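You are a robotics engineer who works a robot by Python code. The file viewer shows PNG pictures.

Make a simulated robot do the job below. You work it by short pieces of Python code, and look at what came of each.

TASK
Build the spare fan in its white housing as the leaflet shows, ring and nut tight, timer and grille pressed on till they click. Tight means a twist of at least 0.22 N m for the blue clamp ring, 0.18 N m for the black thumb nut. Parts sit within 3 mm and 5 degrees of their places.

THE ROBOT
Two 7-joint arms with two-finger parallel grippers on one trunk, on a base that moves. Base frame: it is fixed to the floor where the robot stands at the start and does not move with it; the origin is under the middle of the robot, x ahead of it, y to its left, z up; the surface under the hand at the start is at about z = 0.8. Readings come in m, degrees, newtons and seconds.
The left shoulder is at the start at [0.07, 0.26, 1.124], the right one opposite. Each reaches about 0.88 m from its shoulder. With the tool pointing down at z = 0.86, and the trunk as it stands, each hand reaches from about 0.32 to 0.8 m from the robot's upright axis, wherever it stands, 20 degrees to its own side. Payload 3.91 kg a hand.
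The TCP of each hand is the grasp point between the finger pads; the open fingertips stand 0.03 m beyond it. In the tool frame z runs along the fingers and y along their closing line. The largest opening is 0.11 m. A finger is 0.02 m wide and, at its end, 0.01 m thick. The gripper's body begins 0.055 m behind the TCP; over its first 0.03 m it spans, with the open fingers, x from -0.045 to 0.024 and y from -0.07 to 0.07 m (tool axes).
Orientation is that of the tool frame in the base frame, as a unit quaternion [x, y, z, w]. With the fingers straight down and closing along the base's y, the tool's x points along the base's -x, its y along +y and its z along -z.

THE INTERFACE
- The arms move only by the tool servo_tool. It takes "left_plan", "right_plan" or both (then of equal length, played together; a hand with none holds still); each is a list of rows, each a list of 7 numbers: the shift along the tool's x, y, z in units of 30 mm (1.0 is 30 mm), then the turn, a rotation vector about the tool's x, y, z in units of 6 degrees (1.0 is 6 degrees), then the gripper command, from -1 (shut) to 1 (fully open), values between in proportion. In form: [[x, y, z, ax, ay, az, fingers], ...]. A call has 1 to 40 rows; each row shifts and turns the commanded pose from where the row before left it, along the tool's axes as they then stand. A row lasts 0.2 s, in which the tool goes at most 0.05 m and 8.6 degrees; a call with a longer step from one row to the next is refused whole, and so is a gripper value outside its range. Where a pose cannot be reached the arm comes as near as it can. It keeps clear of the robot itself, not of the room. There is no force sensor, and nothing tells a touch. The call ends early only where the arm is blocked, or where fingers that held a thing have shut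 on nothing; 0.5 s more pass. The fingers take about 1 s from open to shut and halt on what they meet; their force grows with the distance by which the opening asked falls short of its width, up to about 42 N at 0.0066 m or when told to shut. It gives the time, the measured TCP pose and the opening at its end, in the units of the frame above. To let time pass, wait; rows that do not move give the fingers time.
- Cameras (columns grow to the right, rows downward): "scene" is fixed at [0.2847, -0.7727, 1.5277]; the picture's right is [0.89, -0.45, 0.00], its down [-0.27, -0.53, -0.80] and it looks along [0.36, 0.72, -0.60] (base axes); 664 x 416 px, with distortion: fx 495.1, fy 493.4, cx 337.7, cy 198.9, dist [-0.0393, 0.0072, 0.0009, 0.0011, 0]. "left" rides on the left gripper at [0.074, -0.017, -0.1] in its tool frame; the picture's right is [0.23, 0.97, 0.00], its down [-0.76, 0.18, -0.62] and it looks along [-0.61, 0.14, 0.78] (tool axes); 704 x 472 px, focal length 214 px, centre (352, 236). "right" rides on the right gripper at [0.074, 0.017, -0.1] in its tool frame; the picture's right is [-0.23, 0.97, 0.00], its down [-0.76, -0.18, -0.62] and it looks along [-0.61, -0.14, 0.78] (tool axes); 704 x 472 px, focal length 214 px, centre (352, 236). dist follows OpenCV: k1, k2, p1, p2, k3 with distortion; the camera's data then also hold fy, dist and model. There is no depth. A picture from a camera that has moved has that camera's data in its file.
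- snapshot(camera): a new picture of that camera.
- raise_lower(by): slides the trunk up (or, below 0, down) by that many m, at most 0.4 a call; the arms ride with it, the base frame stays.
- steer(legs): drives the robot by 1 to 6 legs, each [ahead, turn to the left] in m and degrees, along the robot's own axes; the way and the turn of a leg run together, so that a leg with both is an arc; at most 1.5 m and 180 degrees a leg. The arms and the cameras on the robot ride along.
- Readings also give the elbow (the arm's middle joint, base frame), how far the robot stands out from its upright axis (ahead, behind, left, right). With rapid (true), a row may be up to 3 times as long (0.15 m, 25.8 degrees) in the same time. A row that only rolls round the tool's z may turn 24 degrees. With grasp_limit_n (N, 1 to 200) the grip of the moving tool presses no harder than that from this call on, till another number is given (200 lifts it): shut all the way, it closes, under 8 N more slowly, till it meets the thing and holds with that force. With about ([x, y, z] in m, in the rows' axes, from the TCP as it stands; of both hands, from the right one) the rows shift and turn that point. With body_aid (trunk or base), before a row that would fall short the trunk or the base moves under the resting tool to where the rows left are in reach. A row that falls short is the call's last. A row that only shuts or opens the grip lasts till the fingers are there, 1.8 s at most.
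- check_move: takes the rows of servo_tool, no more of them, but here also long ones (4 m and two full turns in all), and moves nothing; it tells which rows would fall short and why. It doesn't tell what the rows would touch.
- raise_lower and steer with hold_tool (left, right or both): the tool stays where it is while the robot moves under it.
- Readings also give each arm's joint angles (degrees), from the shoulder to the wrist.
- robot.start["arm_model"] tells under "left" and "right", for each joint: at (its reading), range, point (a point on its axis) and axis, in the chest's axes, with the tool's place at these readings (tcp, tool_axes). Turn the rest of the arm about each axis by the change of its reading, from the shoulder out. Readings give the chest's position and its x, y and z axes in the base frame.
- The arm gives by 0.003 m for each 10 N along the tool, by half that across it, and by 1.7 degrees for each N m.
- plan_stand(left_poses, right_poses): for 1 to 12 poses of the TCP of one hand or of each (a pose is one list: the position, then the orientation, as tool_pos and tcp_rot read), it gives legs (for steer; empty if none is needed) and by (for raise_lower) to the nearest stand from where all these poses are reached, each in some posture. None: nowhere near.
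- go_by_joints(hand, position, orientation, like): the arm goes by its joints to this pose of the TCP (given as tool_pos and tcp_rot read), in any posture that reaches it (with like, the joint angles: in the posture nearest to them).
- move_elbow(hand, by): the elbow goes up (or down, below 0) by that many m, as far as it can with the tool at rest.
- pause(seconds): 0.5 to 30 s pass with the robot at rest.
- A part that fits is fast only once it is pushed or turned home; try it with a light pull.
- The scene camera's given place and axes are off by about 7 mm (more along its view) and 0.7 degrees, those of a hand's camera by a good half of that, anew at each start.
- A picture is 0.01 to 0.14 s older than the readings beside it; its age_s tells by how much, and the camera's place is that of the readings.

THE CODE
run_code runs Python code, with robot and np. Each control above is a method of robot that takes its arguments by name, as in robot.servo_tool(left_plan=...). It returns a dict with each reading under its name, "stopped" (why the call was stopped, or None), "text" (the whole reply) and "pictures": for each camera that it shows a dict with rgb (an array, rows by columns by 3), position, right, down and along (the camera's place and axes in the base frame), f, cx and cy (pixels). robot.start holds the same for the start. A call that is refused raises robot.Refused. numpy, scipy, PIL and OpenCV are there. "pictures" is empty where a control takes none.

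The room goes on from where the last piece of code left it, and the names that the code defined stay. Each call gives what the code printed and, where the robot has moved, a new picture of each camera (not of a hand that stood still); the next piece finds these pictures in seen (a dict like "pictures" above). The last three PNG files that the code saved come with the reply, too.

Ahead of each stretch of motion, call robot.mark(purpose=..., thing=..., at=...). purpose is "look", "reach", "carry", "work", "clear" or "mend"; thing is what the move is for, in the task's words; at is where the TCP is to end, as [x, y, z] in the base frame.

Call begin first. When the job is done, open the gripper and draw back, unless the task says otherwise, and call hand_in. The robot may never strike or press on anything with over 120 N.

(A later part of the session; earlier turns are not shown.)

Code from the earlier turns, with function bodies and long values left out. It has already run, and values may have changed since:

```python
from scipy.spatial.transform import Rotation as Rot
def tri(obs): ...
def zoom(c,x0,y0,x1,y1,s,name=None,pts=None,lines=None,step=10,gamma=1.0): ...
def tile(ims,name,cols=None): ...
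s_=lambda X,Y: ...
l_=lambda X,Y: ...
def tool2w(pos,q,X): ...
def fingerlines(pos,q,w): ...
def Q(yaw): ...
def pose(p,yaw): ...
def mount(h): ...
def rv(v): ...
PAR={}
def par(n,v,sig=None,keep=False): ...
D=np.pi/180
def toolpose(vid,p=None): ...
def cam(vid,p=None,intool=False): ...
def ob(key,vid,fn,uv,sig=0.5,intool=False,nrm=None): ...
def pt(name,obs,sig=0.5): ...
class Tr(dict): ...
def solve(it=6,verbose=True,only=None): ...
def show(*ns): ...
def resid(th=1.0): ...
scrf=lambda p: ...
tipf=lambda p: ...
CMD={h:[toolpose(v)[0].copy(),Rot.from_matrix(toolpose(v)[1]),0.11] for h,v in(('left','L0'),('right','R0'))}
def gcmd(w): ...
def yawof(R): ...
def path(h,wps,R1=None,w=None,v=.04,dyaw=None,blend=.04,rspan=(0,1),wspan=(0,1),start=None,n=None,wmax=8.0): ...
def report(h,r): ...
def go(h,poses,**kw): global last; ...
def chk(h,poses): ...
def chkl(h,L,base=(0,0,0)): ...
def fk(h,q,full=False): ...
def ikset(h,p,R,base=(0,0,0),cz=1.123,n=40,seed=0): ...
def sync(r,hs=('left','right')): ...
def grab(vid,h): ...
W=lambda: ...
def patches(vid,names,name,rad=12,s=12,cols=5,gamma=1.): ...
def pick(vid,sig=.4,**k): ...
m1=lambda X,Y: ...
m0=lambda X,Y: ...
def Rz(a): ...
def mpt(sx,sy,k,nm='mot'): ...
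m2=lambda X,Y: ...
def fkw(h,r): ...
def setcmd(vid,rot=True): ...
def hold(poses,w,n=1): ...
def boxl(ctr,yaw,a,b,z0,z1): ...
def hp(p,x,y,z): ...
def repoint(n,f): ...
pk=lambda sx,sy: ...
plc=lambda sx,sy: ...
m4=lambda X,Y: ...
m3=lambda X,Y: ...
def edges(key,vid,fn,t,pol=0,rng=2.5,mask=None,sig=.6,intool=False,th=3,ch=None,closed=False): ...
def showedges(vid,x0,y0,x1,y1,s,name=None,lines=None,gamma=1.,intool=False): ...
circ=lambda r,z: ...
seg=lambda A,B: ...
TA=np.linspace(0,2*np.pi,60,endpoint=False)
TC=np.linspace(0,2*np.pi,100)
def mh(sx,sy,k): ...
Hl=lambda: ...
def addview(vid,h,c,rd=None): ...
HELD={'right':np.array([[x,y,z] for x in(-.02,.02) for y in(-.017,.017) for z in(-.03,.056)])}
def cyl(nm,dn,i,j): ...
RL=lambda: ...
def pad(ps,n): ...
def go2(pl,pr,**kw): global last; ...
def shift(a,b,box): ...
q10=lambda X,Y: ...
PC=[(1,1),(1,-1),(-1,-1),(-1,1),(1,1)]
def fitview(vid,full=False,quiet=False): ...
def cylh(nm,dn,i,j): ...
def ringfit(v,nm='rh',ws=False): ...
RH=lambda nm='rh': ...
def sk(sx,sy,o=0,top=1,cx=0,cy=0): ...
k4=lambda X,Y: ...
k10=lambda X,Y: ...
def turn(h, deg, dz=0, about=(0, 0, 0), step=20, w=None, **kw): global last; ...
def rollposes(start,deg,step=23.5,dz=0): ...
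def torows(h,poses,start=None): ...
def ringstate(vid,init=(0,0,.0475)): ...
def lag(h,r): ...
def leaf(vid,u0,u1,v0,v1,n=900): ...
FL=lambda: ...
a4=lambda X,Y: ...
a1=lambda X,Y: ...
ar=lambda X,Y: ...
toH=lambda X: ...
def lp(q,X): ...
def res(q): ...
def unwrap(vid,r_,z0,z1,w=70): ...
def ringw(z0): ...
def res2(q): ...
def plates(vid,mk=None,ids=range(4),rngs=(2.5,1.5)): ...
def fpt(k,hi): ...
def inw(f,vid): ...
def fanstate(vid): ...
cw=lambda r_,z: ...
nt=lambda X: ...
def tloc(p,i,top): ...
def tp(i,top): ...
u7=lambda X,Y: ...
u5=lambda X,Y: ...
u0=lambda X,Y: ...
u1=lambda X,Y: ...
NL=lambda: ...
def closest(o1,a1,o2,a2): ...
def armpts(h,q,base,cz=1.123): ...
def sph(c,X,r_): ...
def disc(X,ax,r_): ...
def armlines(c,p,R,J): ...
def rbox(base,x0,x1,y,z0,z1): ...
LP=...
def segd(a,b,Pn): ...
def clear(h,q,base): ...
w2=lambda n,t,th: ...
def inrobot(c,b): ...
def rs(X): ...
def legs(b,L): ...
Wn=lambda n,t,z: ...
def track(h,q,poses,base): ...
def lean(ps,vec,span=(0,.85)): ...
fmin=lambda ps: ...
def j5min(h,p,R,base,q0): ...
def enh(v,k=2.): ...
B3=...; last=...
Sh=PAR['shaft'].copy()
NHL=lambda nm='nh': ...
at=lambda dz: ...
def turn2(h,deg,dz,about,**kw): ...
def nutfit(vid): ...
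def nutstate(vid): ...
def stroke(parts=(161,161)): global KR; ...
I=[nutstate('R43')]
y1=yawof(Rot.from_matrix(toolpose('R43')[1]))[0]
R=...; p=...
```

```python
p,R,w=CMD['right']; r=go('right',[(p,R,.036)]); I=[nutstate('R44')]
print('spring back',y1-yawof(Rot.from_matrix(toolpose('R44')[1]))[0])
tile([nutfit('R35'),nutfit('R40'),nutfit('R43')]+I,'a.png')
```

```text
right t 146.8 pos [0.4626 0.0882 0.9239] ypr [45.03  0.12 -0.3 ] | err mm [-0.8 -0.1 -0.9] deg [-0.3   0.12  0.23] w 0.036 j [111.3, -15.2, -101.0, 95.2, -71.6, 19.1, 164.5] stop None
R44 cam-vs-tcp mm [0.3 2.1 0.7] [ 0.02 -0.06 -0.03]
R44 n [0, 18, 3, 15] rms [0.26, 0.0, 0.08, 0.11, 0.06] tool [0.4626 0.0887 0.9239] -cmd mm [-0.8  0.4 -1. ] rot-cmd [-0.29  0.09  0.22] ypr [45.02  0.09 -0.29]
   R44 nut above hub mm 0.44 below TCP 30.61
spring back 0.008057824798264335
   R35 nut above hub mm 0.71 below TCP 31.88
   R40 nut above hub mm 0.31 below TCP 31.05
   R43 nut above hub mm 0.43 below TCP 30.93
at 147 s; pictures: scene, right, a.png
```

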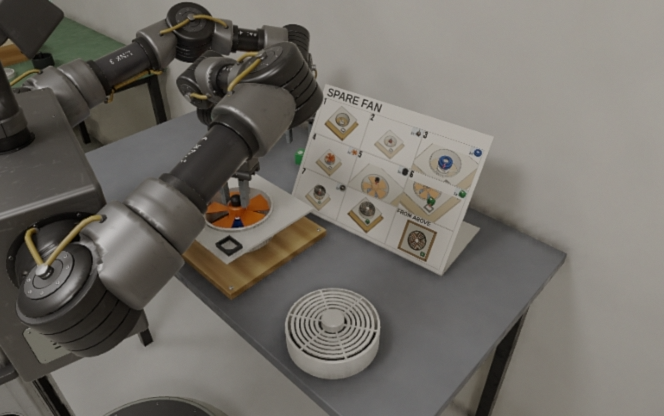

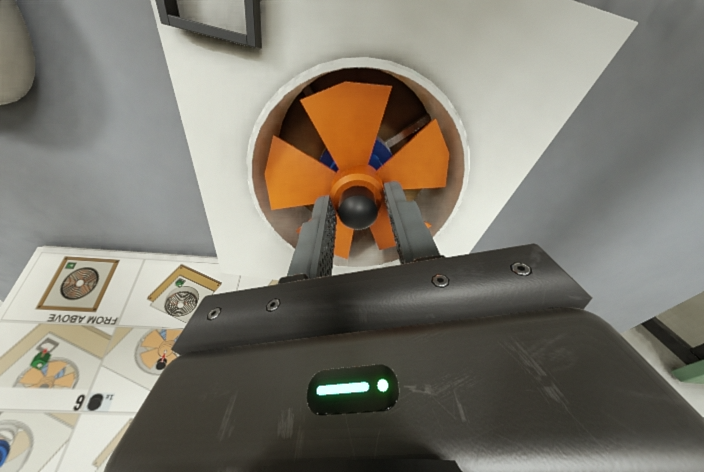

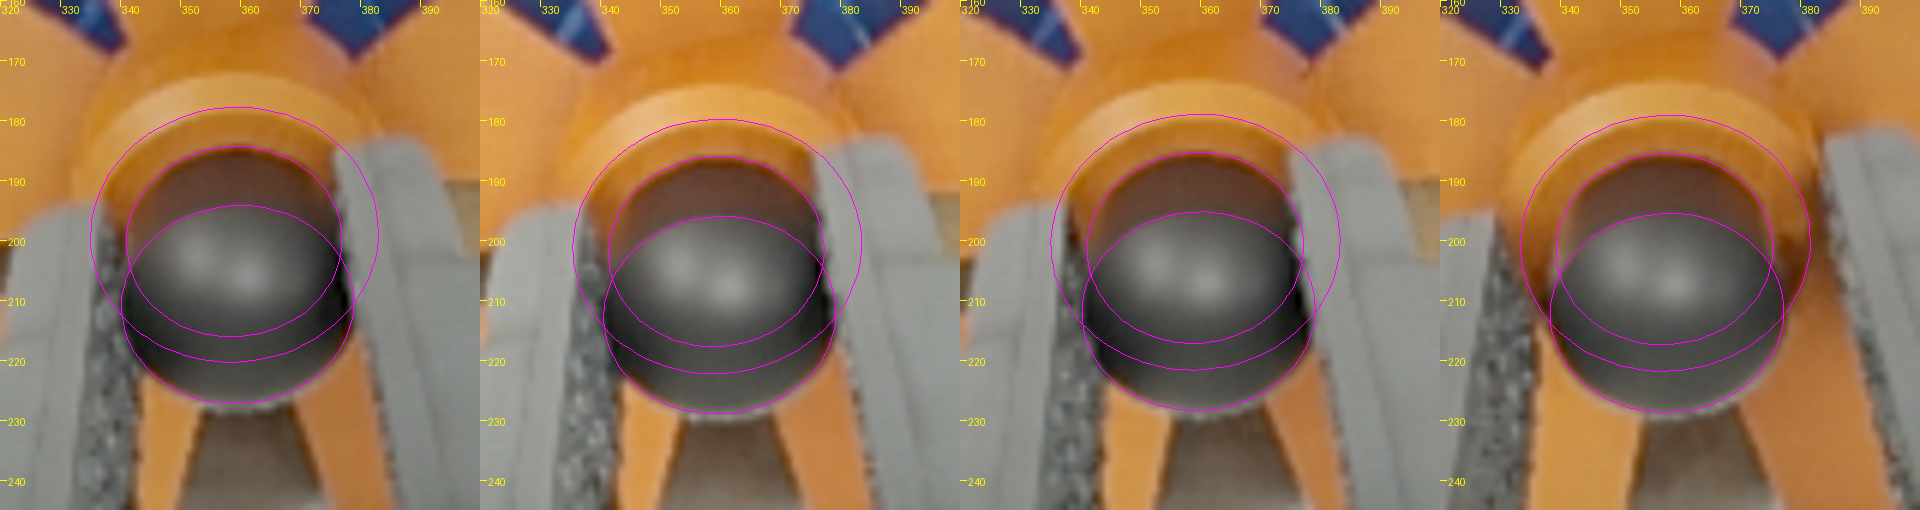

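```python
setcmd('R44'); p,R,w=CMD['right']
robot.mark(purpose='work',thing='black thumb nut',at=[float(Sh[0]),float(Sh[1]),.925])
ps=[(np.r_[Sh[:2],.9248],Q(53),.036)]; ps+=rollposes(ps[-1],-42); ps=hold(ps,0)
yv=lambda v:yawof(Rot.from_matrix(toolpose(v)[1]))[0]
r=go('right',ps,grasp_limit_n=42); nutstate('R45')
r=go('right',rollposes(CMD['right'],1.2,step=.6)); nutstate('R46'); print('lag gained',1.2-(yv('R45')-yv('R46')))
```

```text
cmd shift mm [-0.8  0.4 -1. ]
right t 148.3 pos [0.4641 0.0881 0.9254] ypr [95.11  0.08  0.08] | err mm [0.5 0.2 0.6] deg [0.08 0.08 0.11] w 0.0241 j [115.4, -15.5, -105.9, 96.6, -64.0, 21.7, 116.7] stop None
R45 cam-vs-tcp mm [-1.1  1.8  0.6] [0.12 0.11 0.03]
R45 n [9, 10, 15, 0] rms [0.28, 0.07, 0.1, 0.38, 0.0] tool [0.4637 0.0879 0.9253] -cmd mm [0.1 0.  0.5] rot-cmd [0.16 0.17 0.19] ypr [95.19  0.17  0.16]
   R45 nut above hub mm 0.83 below TCP 31.66
right t 149.0 pos [0.464  0.0882 0.9254] ypr [94.13  0.09  0.24] | err mm [0.4 0.3 0.6] deg [0.24 0.09 0.33] w 0.024 j [115.4, -15.5, -105.8, 96.7, -64.3, 21.6, 117.6] stop None
R46 cam-vs-tcp mm [-0.5  1.3  0.3] [-0.07  0.01  0.07]
R46 n [8, 10, 17, 0] rms [0.25, 0.12, 0.11, 0.13, 0.0] tool [0.4637 0.0879 0.9252] -cmd mm [0.1 0.  0.4] rot-cmd [0.22 0.13 0.44] ypr [94.24  0.13  0.22]
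   R46 nut above hub mm 0.68 below TCP 31.74
lag gained 0.25279479993266984
at 149 s; pictures: scene, right
```

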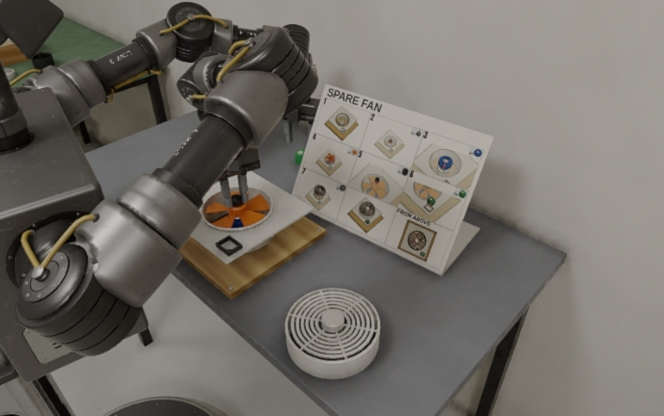

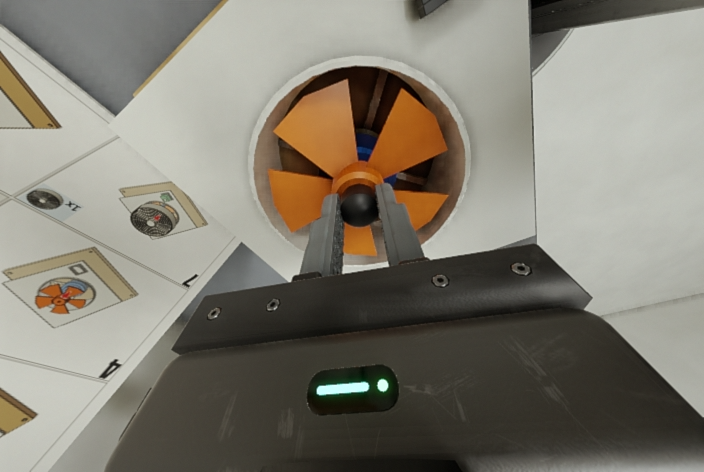

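```python
base=yv('R45')-95; KR=47
for a in(1.5,2,4,8):
    r=go('right',rollposes(CMD['right'],a,step=max(.75,a/4))); nutstate('R%d'%KR); lg=yv('R%d'%KR)-yawof(CMD['right'][1])[0]-base; p,R=toolpose('R%d'%KR); print('  LAG',lg,'nut in hand',R.T@(Sh-p)*1e3); KR+=1
    if lg>.65: break
```

```text
right t 149.5 pos [0.4641 0.0879 0.9254] ypr [92.84  0.17  0.16] | err mm [ 0.5 -0.   0.6] deg [0.16 0.17 0.54] w 0.0239 j [115.2, -15.4, -105.6, 96.6, -64.5, 21.5, 118.8] stop None
R47 cam-vs-tcp mm [0.4 1.  0.6] [-0.01 -0.1  -0.01]
R47 n [8, 10, 17, 0] rms [0.24, 0.14, 0.13, 0.12, 0.0] tool [0.4637 0.0878 0.9251] -cmd mm [ 0.1 -0.1  0.3] rot-cmd [0.18 0.11 0.62] ypr [92.92  0.12  0.18]
   R47 nut above hub mm 0.75 below TCP 31.58
  LAG 0.4243044838152201 nut in hand [-0.0136  0.0508 19.2496]
right t 150.2 pos [0.4641 0.0877 0.9253] ypr [90.81  0.33  0.16] | err mm [ 0.5 -0.2  0.5] deg [0.16 0.32 0.51] w 0.024 j [114.9, -15.4, -105.3, 96.4, -65.0, 21.5, 120.8] stop None
R48 cam-vs-tcp mm [-1.5  1.5 -0.4] [-0.14 -0.16 -0.22]
R48 n [9, 11, 16, 0] rms [0.21, 0.45, 0.13, 0.1, 0.0] tool [0.4638 0.0876 0.9251] -cmd mm [ 0.2 -0.3  0.3] rot-cmd [0.1  0.22 0.45] ypr [90.75  0.22  0.1 ]
   R48 nut above hub mm 0.65 below TCP 31.64
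  LAG 0.2593600452131284 nut in hand [-0.2962  0.0774 19.2212]
right t 151.4 pos [0.4639 0.0878 0.9253] ypr [86.76 -0.09  0.24] | err mm [ 0.3 -0.1  0.5] deg [ 0.24 -0.09  0.46] w 0.0239 j [114.6, -15.3, -104.7, 96.6, -65.8, 20.9, 124.9] stop None
R49 cam-vs-tcp mm [-1.1  0.4  0.4] [-0.08 -0.01 -0.14]
R49 n [7, 12, 16, 3] rms [0.23, 0.12, 0.09, 0.11, 0.09] tool [0.4635 0.0877 0.925 ] -cmd mm [-0.1 -0.3  0.2] rot-cmd [ 0.2  -0.09  0.4 ] ypr [86.7  -0.09  0.2 ]
   R49 nut above hub mm 0.70 below TCP 31.52
  LAG 0.20690134641171198 nut in hand [-0.2003 -0.0477 19.1391]
right t 152.6 pos [0.4638 0.0879 0.9253] ypr [79.04 -0.09  0.07] | err mm [ 0.2 -0.   0.5] deg [ 0.07 -0.09  0.74] w 0.0239 j [113.7, -15.2, -103.8, 96.4, -67.3, 20.3, 132.1] stop None
R50 cam-vs-tcp mm [-1.6  0.9  1.2] [ 0.06 -0.07 -0.15]
R50 n [5, 13, 14, 7] rms [0.27, 0.27, 0.06, 0.11, 0.06] tool [0.4634 0.0878 0.925 ] -cmd mm [-0.2 -0.1  0.2] rot-cmd [ 0.1  -0.14  0.67] ypr [78.97 -0.14  0.1 ]
   R50 nut above hub mm 0.68 below TCP 31.50
  LAG 0.4780085319274008 nut in hand [-0.1126 -0.1433 19.105 ]
at 153 s; pictures: scene, right
```

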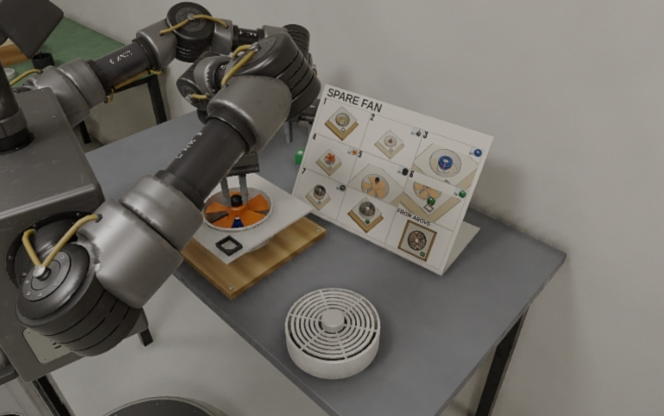

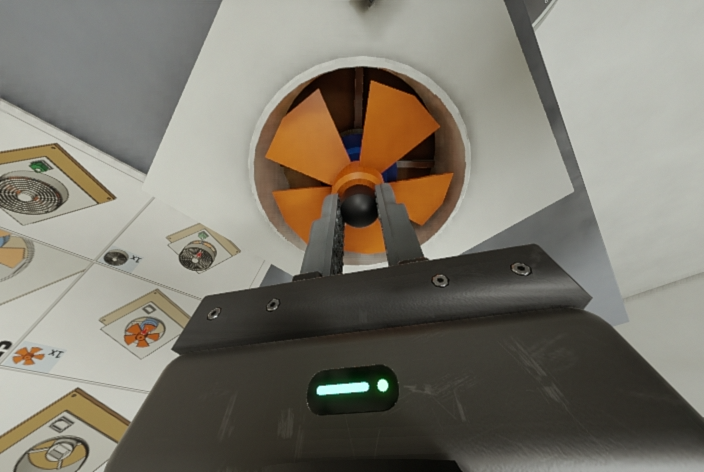

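```python
p,R,w=CMD['right']
r=go('right',path('right',[p+[0,0,.0025]],v=.002),grasp_limit_n=200); I=[nutstate('R51')]
r=go('right',rollposes(CMD['right'],15,step=4)); I.append(nutstate('R52'))
for v in('R50','R51','R52'): p,R=toolpose(v); print(v,'z %.5f'%p[2],R.T@(Sh-p)*1e3,yv(v))
print('lag',yv('R52')-yawof(CMD['right'][1])[0])
tile([zoom(enh(v,1.8),335,178,385,235,7) for v in('R45','R50','R51','R52')],'a.png')
```

```text
right t 153.1 pos [0.4638 0.0879 0.9253] ypr [78.64 -0.09  0.07] | err mm [ 0.2 -0.  -2. ] deg [ 0.07 -0.09  0.34] w 0.0239 j [113.7, -15.2, -103.7, 96.4, -67.3, 20.3, 132.4] stop None
R51 cam-vs-tcp mm [-1.6  0.3 -0.8] [-0.   -0.01  0.01]
R51 n [5, 13, 14, 7] rms [0.25, 0.24, 0.06, 0.1, 0.04] tool [0.4634 0.0878 0.925 ] -cmd mm [-0.2 -0.1 -2.3] rot-cmd [ 0.08 -0.12  0.35] ypr [78.65 -0.12  0.08]
   R51 nut above hub mm 0.64 below TCP 31.52
right t 154.6 pos [0.4639 0.088  0.9254] ypr [64.01 -0.04  0.16] | err mm [ 0.3  0.1 -1.9] deg [ 0.16 -0.04  0.71] w 0.0238 j [112.9, -15.0, -102.7, 96.1, -68.8, 19.9, 146.5] stop None
R52 cam-vs-tcp mm [-1.7  1.5  0.5] [-0.17  0.17 -0.01]
R52 n [5, 15, 11, 11] rms [0.28, 0.17, 0.16, 0.11, 0.06] tool [0.4635 0.0879 0.9251] -cmd mm [-0.1 -0.  -2.2] rot-cmd [0.08 0.03 0.73] ypr [64.03  0.03  0.08]
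   R52 nut above hub mm 0.49 below TCP 31.86
R50 z 0.92498 [-0.1126 -0.1433 19.105 ] 78.96891011318863
R51 z 0.92497 [-0.1031 -0.1238 19.093 ] 78.65162250287752
R52 z 0.92514 [-0.0561 -0.0967 19.2696] 64.03393320908378
lag 0.7339332090837871
at 155 s; pictures: scene, right, a.png
```

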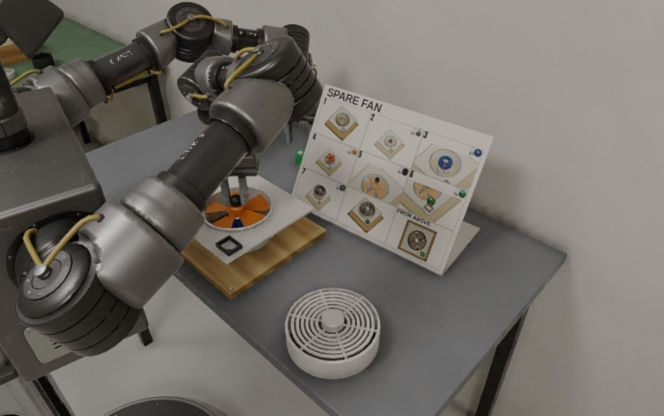

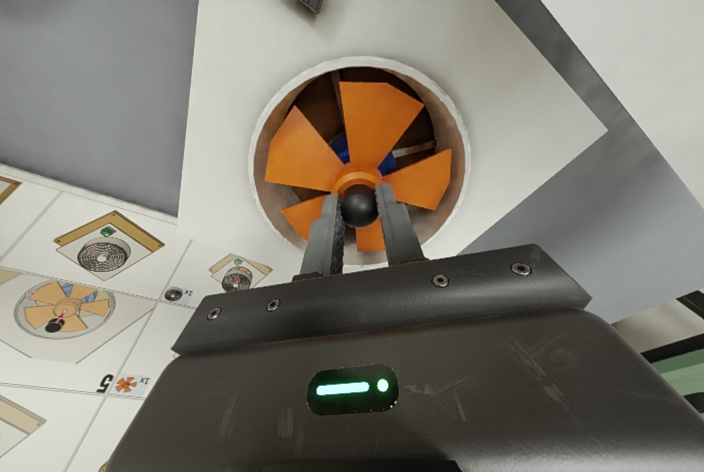

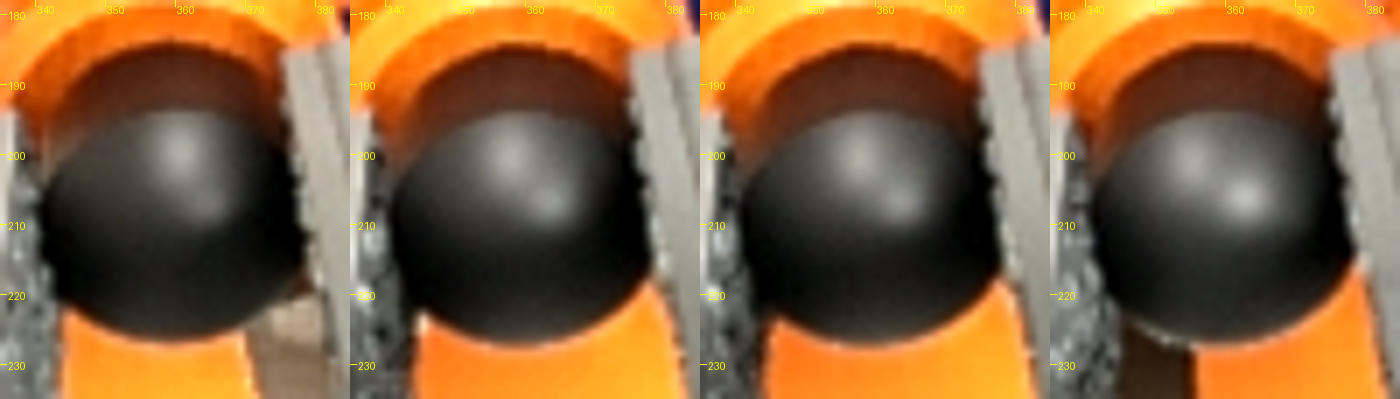

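```python
robot.mark(purpose='clear',thing='black thumb nut',at=[float(Sh[0]),float(Sh[1]),.99])
p,R,w=CMD['right']; r=go('right',[(p,R,.058)]); nutstate('R53'); print('spring back',yv('R52')-yv('R53'))
# grille model
par('gr',[.527,-.2595]); par('grd',[.0835,.0445,.0205,.0565,.0805],.01)
GL=lambda:[cyl('gr','grd',*a)(PAR,TC) for a in[(0,None),(0,1),(2,1),(2,3)]]
tile([zoom(cam('R10'),310,0,450,145,5,lines=GL()),zoom(cam('R20'),0,150,200,300,4,lines=GL()),zoom(cam('R2'),460,105,700,275,3.3,lines=GL()),zoom(cam('S0'),278,280,390,385,6,lines=GL())],'a.png',2)
TLn=lambda:[[tp(i%5,k)(PAR) for i in range(6)] for k in(0,1)]
grab('L29','left'); tile([zoom(cam('L29'),315,150,385,228,10,gamma=.7),zoom(cam('L29'),315,150,385,228,10,lines=TLn())],'b.png')
leaf('R35',.68,.95,.02,.28,900).save('c.png')
```

```text
right t 155.3 pos [0.4648 0.0871 0.9274] ypr [62.93  0.06  0.1 ] | err mm [ 1.2 -0.8  0.1] deg [ 0.1   0.06 -0.37] w 0.058 j [113.0, -14.9, -102.4, 96.0, -69.1, 20.1, 147.3] stop None
R53 cam-vs-tcp mm [0.1 1.1 0.2] [-0.03  0.    0.07]
R53 n [3, 15, 11, 10] rms [0.25, 0.55, 0.13, 0.1, 0.07] tool [0.4642 0.0873 0.9275] -cmd mm [ 0.5 -0.6  0.2] rot-cmd [ 0.09  0.06 -0.32] ypr [62.98  0.06  0.09]
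   R53 nut above hub mm 0.45 below TCP 34.26
spring back 1.0581512581902857
L29 cam-vs-tcp mm [ 0.4 -1.7 -0.9] [-0.07 -0.05  0.02]
at 155 s; pictures: scene, right, a.png, b.png, c.png
```

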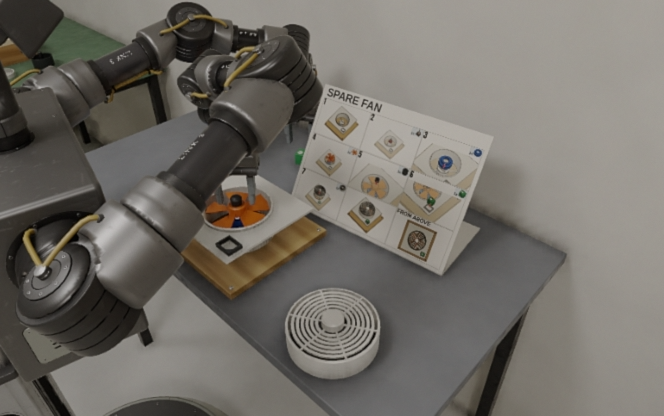

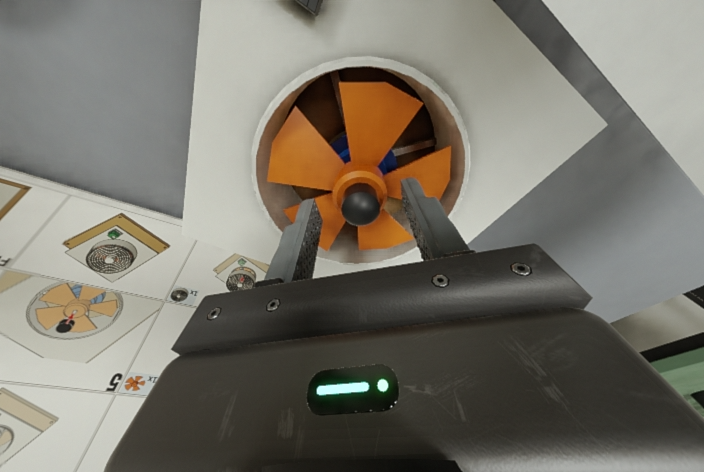

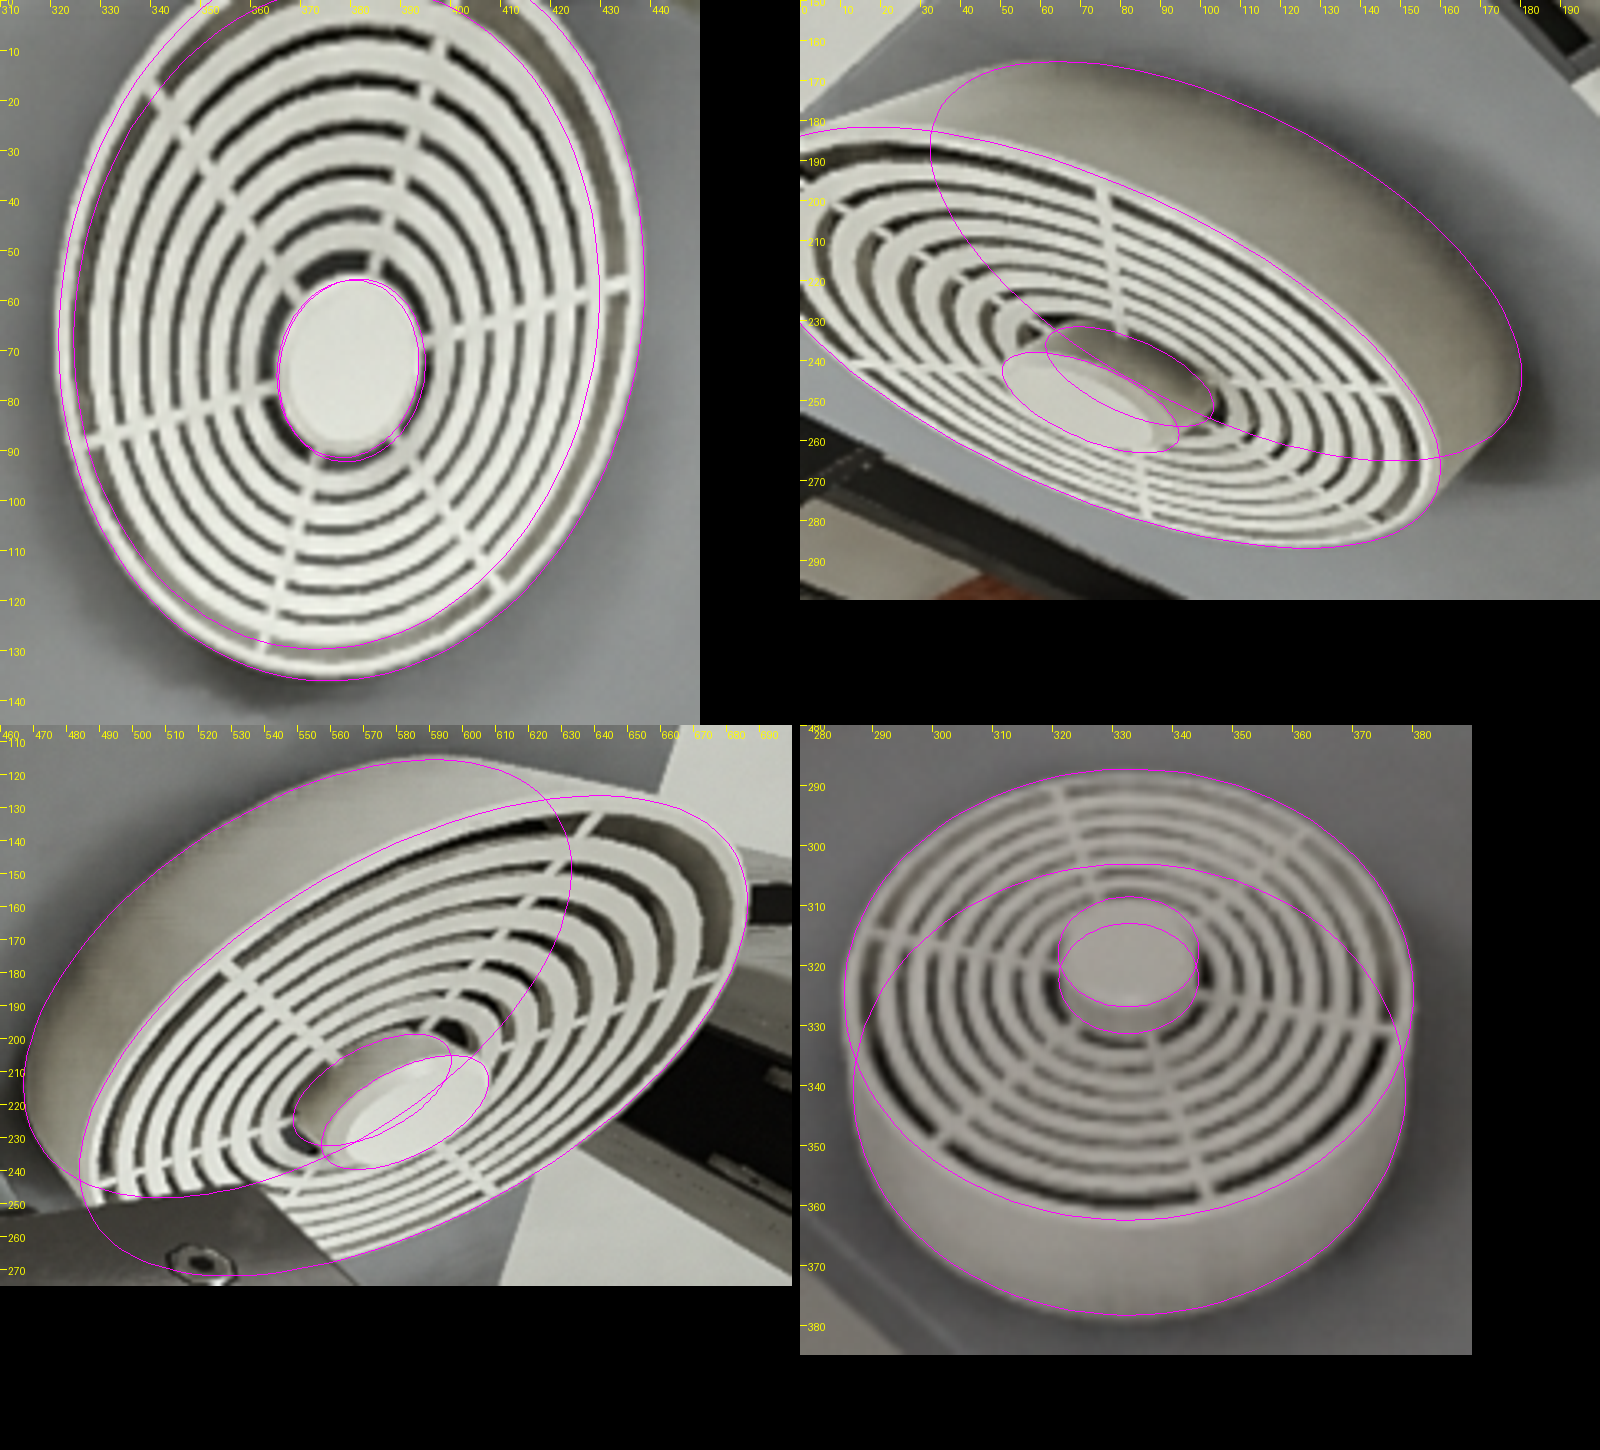

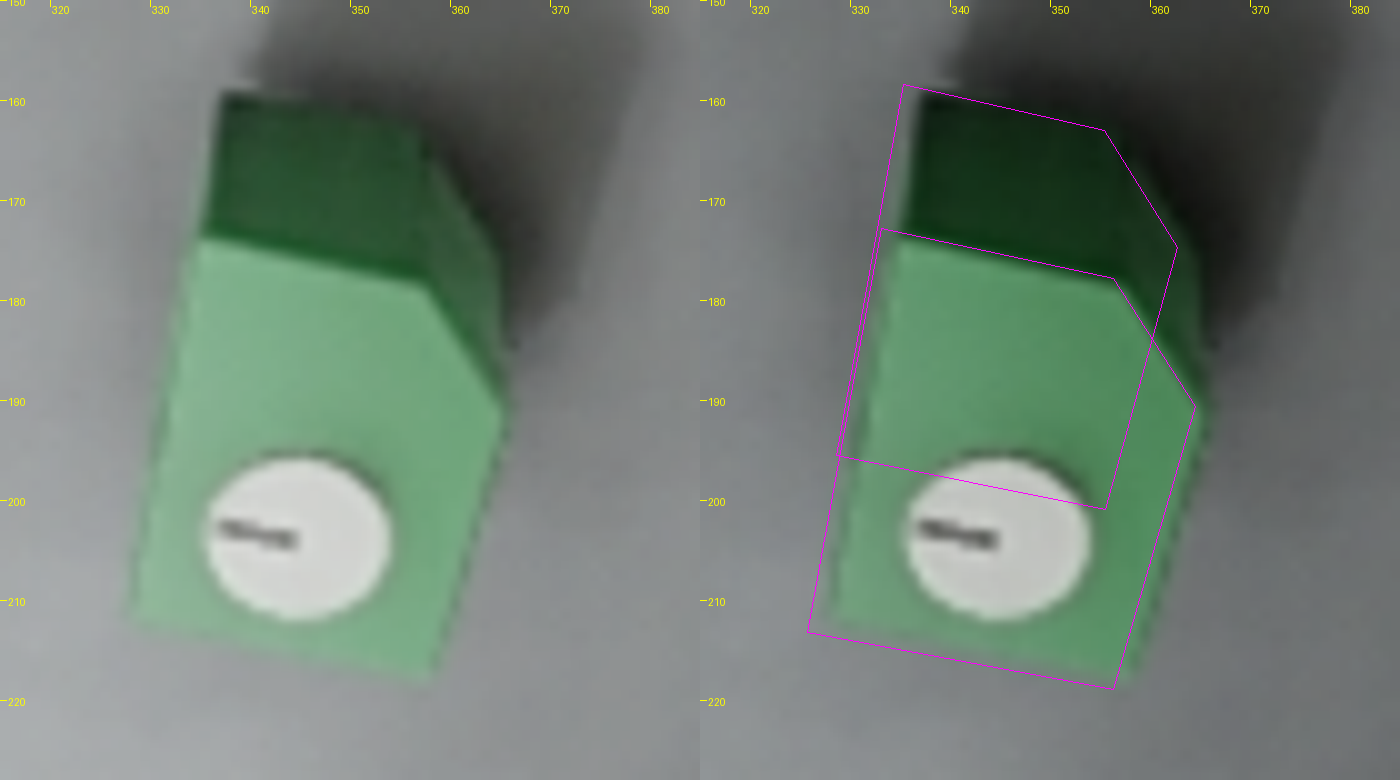

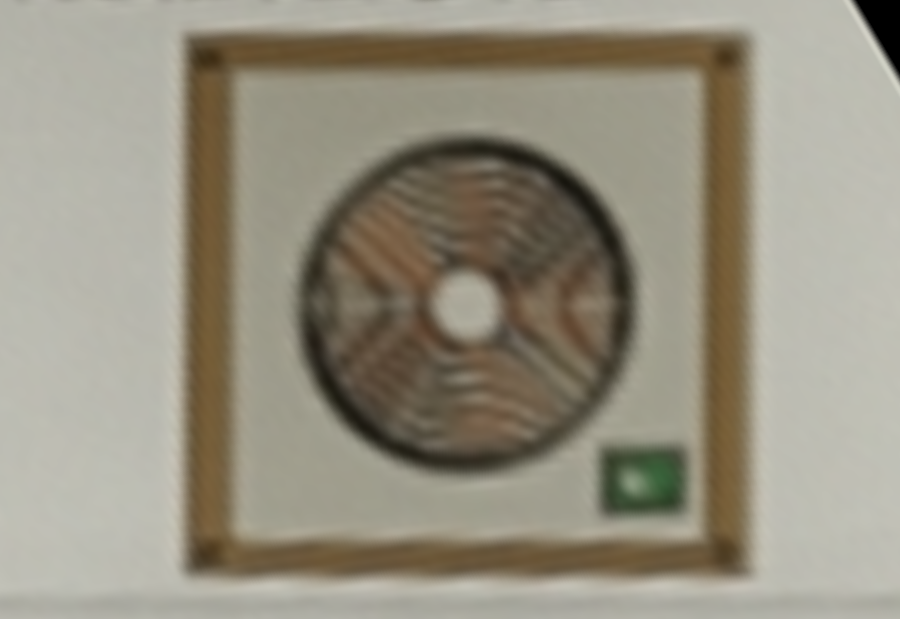

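```python
u9=lambda X,Y:(315+X/10,150+Y/10)
for k,uv in{(2,0):(221,90),(3,0):(420,131),(2,1):(198,236),(3,1):(426,284),(4,1):(508,412),(0,1):(432,687),(1,1):(128,625)}.items(): ob('t%s'%(k,),'L29',tp(*k),u9(*uv),.3)
solve(only=['tim','timd','v_L29']); show('tim','timd','v_L29','sock'); ty=PAR['tim'][2]/D; print(ty)
for v in('R10','R20','R2','S0','R0'):
    c=cam(v); a0=np.arctan2(*(c['position'][:2]-PAR['gr'])[::-1])
    edges('gtop',v,cyl('gr','grd',0,1),TA if v=='R10' else a0+np.pi+np.linspace(-1,1,20),pol=1,th=15,mask=(lambda u,v:v<245) if v=='R2' else None)
solve(only=['gr','grd']); show('gr','grd'); Gc=PAR['gr'].copy()
setcmd('L29'); setcmd('R53')
g=np.r_[PAR['tim'][:2],PAR['ztab'][0]+.0445]
pl=path('left',[g+[0,0,.022],g],Q(ty-270),.045,v=.012,n=8)
pr=path('right',[CMD['right'][0]+[0,0,.065],[*Gc,.99]],Q(33),blend=.05,v=.04,rspan=(.2,1))
t=robot.check_move(left_plan=torows('left',pad(pl,len(pr))),right_plan=torows('right',pr))['text']; print(t); assert 'every row' in t
robot.mark(purpose='reach',thing='green timer',at=list(map(float,g)))
r=go2(pl,pr); r=go('left',[(g,CMD['left'][1],0)],grasp_limit_n=200)
c=grab('L30','left'); grab('R54','right')
tile([zoom(c,310,165,385,255,9,gamma=.7),zoom(c,310,165,385,255,9,lines=TLn())],'b.png')
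```

```text
chi 0.7795931195261313 64
tim [0.7108 0.3215 2.36  ] +- [0.0002 0.0002 0.0045]
timd [0.0127 0.0171 0.0306 0.0086] +- [0.0001 0.0001 0.0002 0.0002]
v_L29 [-0.0011  0.0008  0.0005  0.0001  0.0005 -0.0001] +- [0.0003 0.0004 0.0007 0.0014 0.0014 0.0014]
sock [-0.088  -0.0879  0.0135  0.0173  0.0172  0.0211  0.8864  0.0088] +- [0.0001 0.0002 0.0001 0.0001 0.0001 0.0001 0.0006 0.0002]
135.21735574088243
chi 0.3481653375691525 114
gr [ 0.5264 -0.261 ] +- [0.0001 0.0001]
grd [0.0836 0.0442 0.0205 0.0565 0.0805] +- [0.0001 0.0002 0.01   0.01   0.01  ]
cmd shift mm [ 0.  -0.   2.4]
cmd shift mm [ 0.5 -0.6  0.2]
every row is in reach
left t 158.2 pos [0.7112 0.3215 0.842 ] ypr [-134.72   -0.11    0.04] | err mm [ 0.4 -0.  -2.5] deg [ 0.04 -0.11  0.07] w 0.0451 j [100.0, 15.3, -130.8, 51.1, -64.6, 30.6, -13.5] stop None
right t 158.2 pos [ 0.5273 -0.2601  0.9898] ypr [33.14 -0.19  0.18] | err mm [ 0.9  0.9 -0.2] deg [ 0.18 -0.19  0.13] w 0.058 j [128.7, 38.6, -115.2, 131.1, -70.4, 22.4, 154.7] stop None
left t 159.0 pos [0.7125 0.3219 0.8429] ypr [-134.57   -0.11    0.04] | err mm [ 1.7  0.4 -1.6] deg [ 0.04 -0.11  0.22] w 0.0247 j [100.1, 15.2, -130.8, 50.9, -64.7, 30.8, -13.6] stop None
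L30 cam-vs-tcp mm [-1.2 -2.1 -0.7] [0.2  0.04 0.06]
R54 cam-vs-tcp mm [ 2.   0.5 -0.4] [ 0.2   0.22 -0.03]
at 159 s; pictures: scene, right, left, b.png
```

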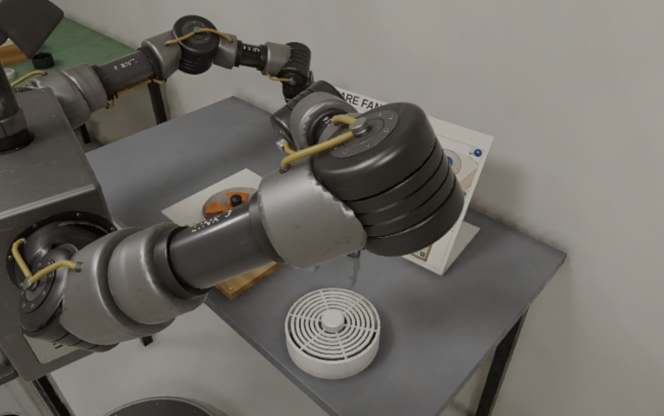

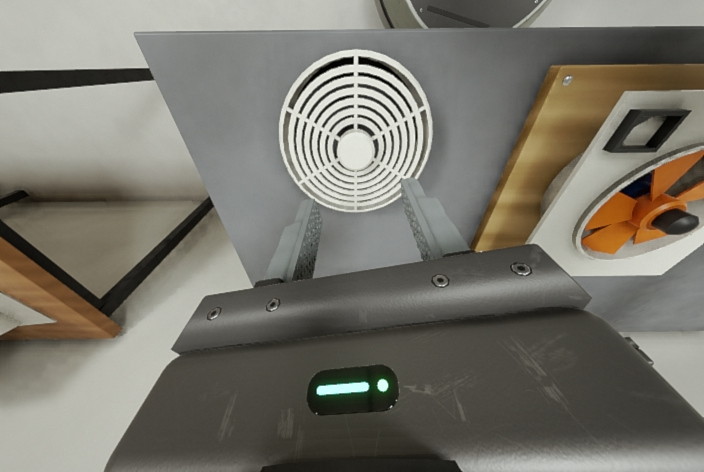

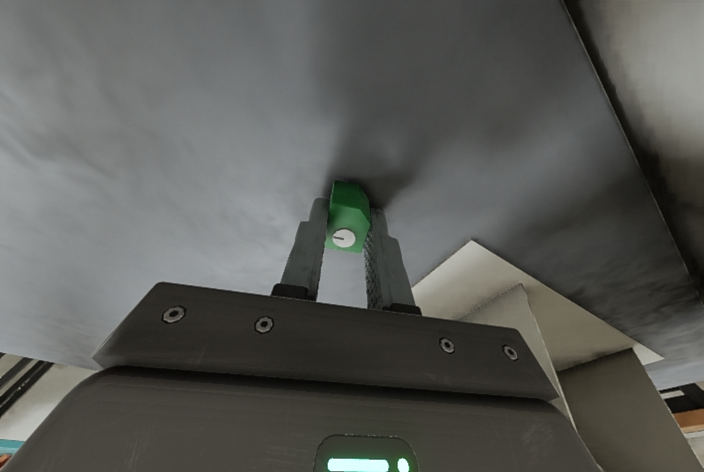

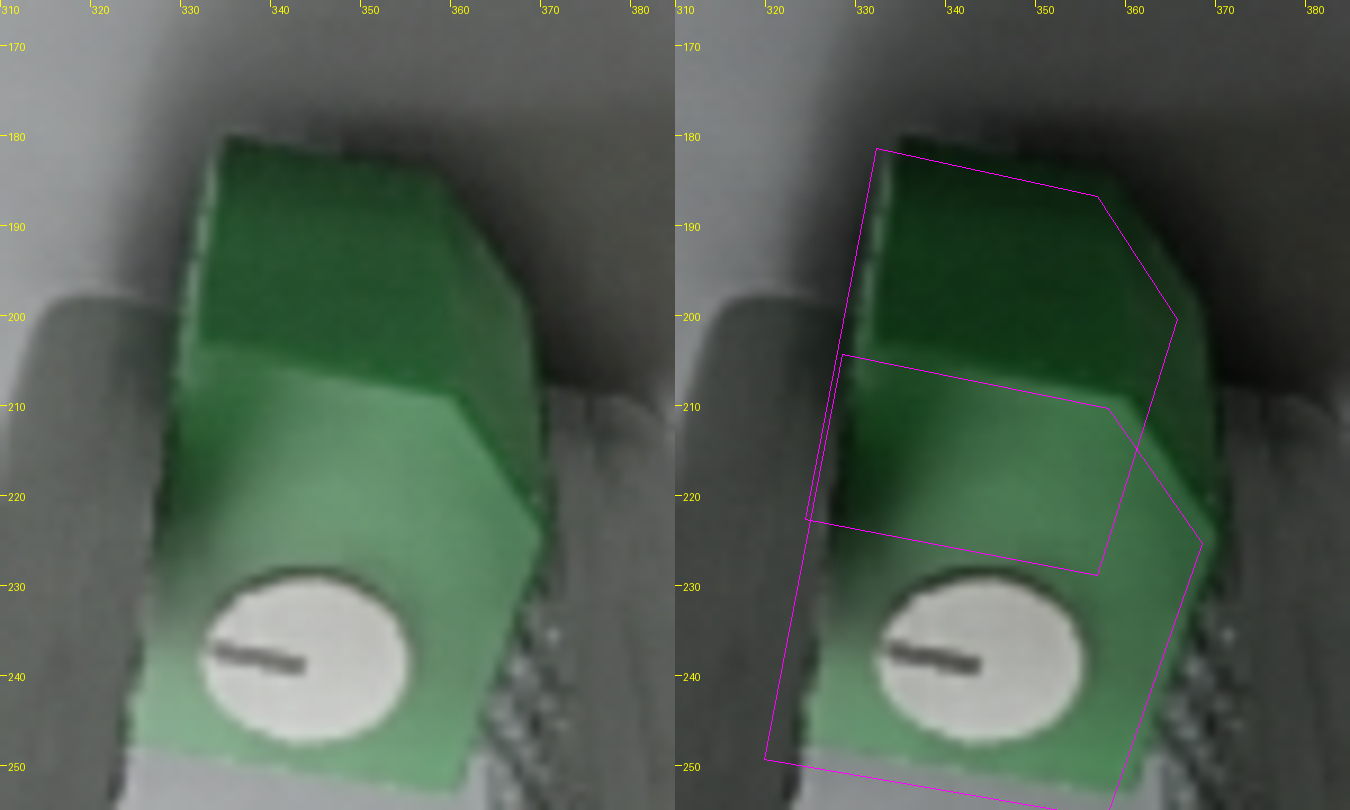

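```python
Sk=hp(PAR,PAR['sock'][0],PAR['sock'][1],PAR['sock'][6]); yT=90+PAR['H'][2]/D; print(Sk)
ps=path('left',[g+[0,0,.05],Wn(.55,.05,.99),[Sk[0],Sk[1],.985],Sk+[0,0,.051]],Q(yT),dyaw=-114.6,blend=.06,v=.04,rspan=(.2,.92))
t=robot.check_move(left_plan=torows('left',ps))['text']; print(len(ps),t,fmin(ps),np.array([clear('left',q,B3) for q in track('left',last['left_joint angles'],ps,B3)]).min(0),min(np.linalg.norm(LP-(a[0]+a[1].apply([.085,-.02,-.11])),axis=1).min() for a in ps))
assert 'every row' in t and fmin(ps)>.02
robot.mark(purpose='carry',thing='green timer',at=list(map(float,Sk+[0,0,.033])))
r=go('left',ps); HELD['left']=np.array([[x,y,z] for x in(-.02,.02) for y in(-.015,.015) for z in(.01,.045)])
c=grab('L31','left'); grab('R55','right')
SL=lambda:[[sk(*a,o=1)(PAR) for a in PC],[f(PAR) for f in(sk(-1,1),sk(1,1),sk(1,-1),sk(-1,-1,cx=1),sk(-1,-1,cy=1),sk(-1,1))]]
tile([zoom(c,305,155,390,260,9,gamma=.6),zoom(c,305,155,390,260,9,lines=SL(),gamma=.6)],'a.png')
zoom(cam('R55'),590,90,704,200,8,'b.png',lines=SL(),gamma=.6)
```

```text
[ 0.4121 -0.0252  0.8864]
22 every row is in reach 0.031203827045328064 [0.094 0.09  0.102 0.122 0.094] 0.1370810466579533
left t 163.9 pos [ 0.4116 -0.0268  0.9344] ypr [110.94   0.06   0.32] | err mm [-0.5 -1.6 -3. ] deg [0.32 0.06 0.31] w 0.0247 j [119.8, -4.7, -103.7, 125.3, -60.0, 15.2, -36.8] stop None
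L31 cam-vs-tcp mm [ 0.8  1.3 -0.3] [-0.21 -0.13  0.03]
R55 cam-vs-tcp mm [ 2.   0.4 -0.3] [ 0.14  0.05 -0.02]
at 164 s; pictures: scene, left, a.png, b.png
```

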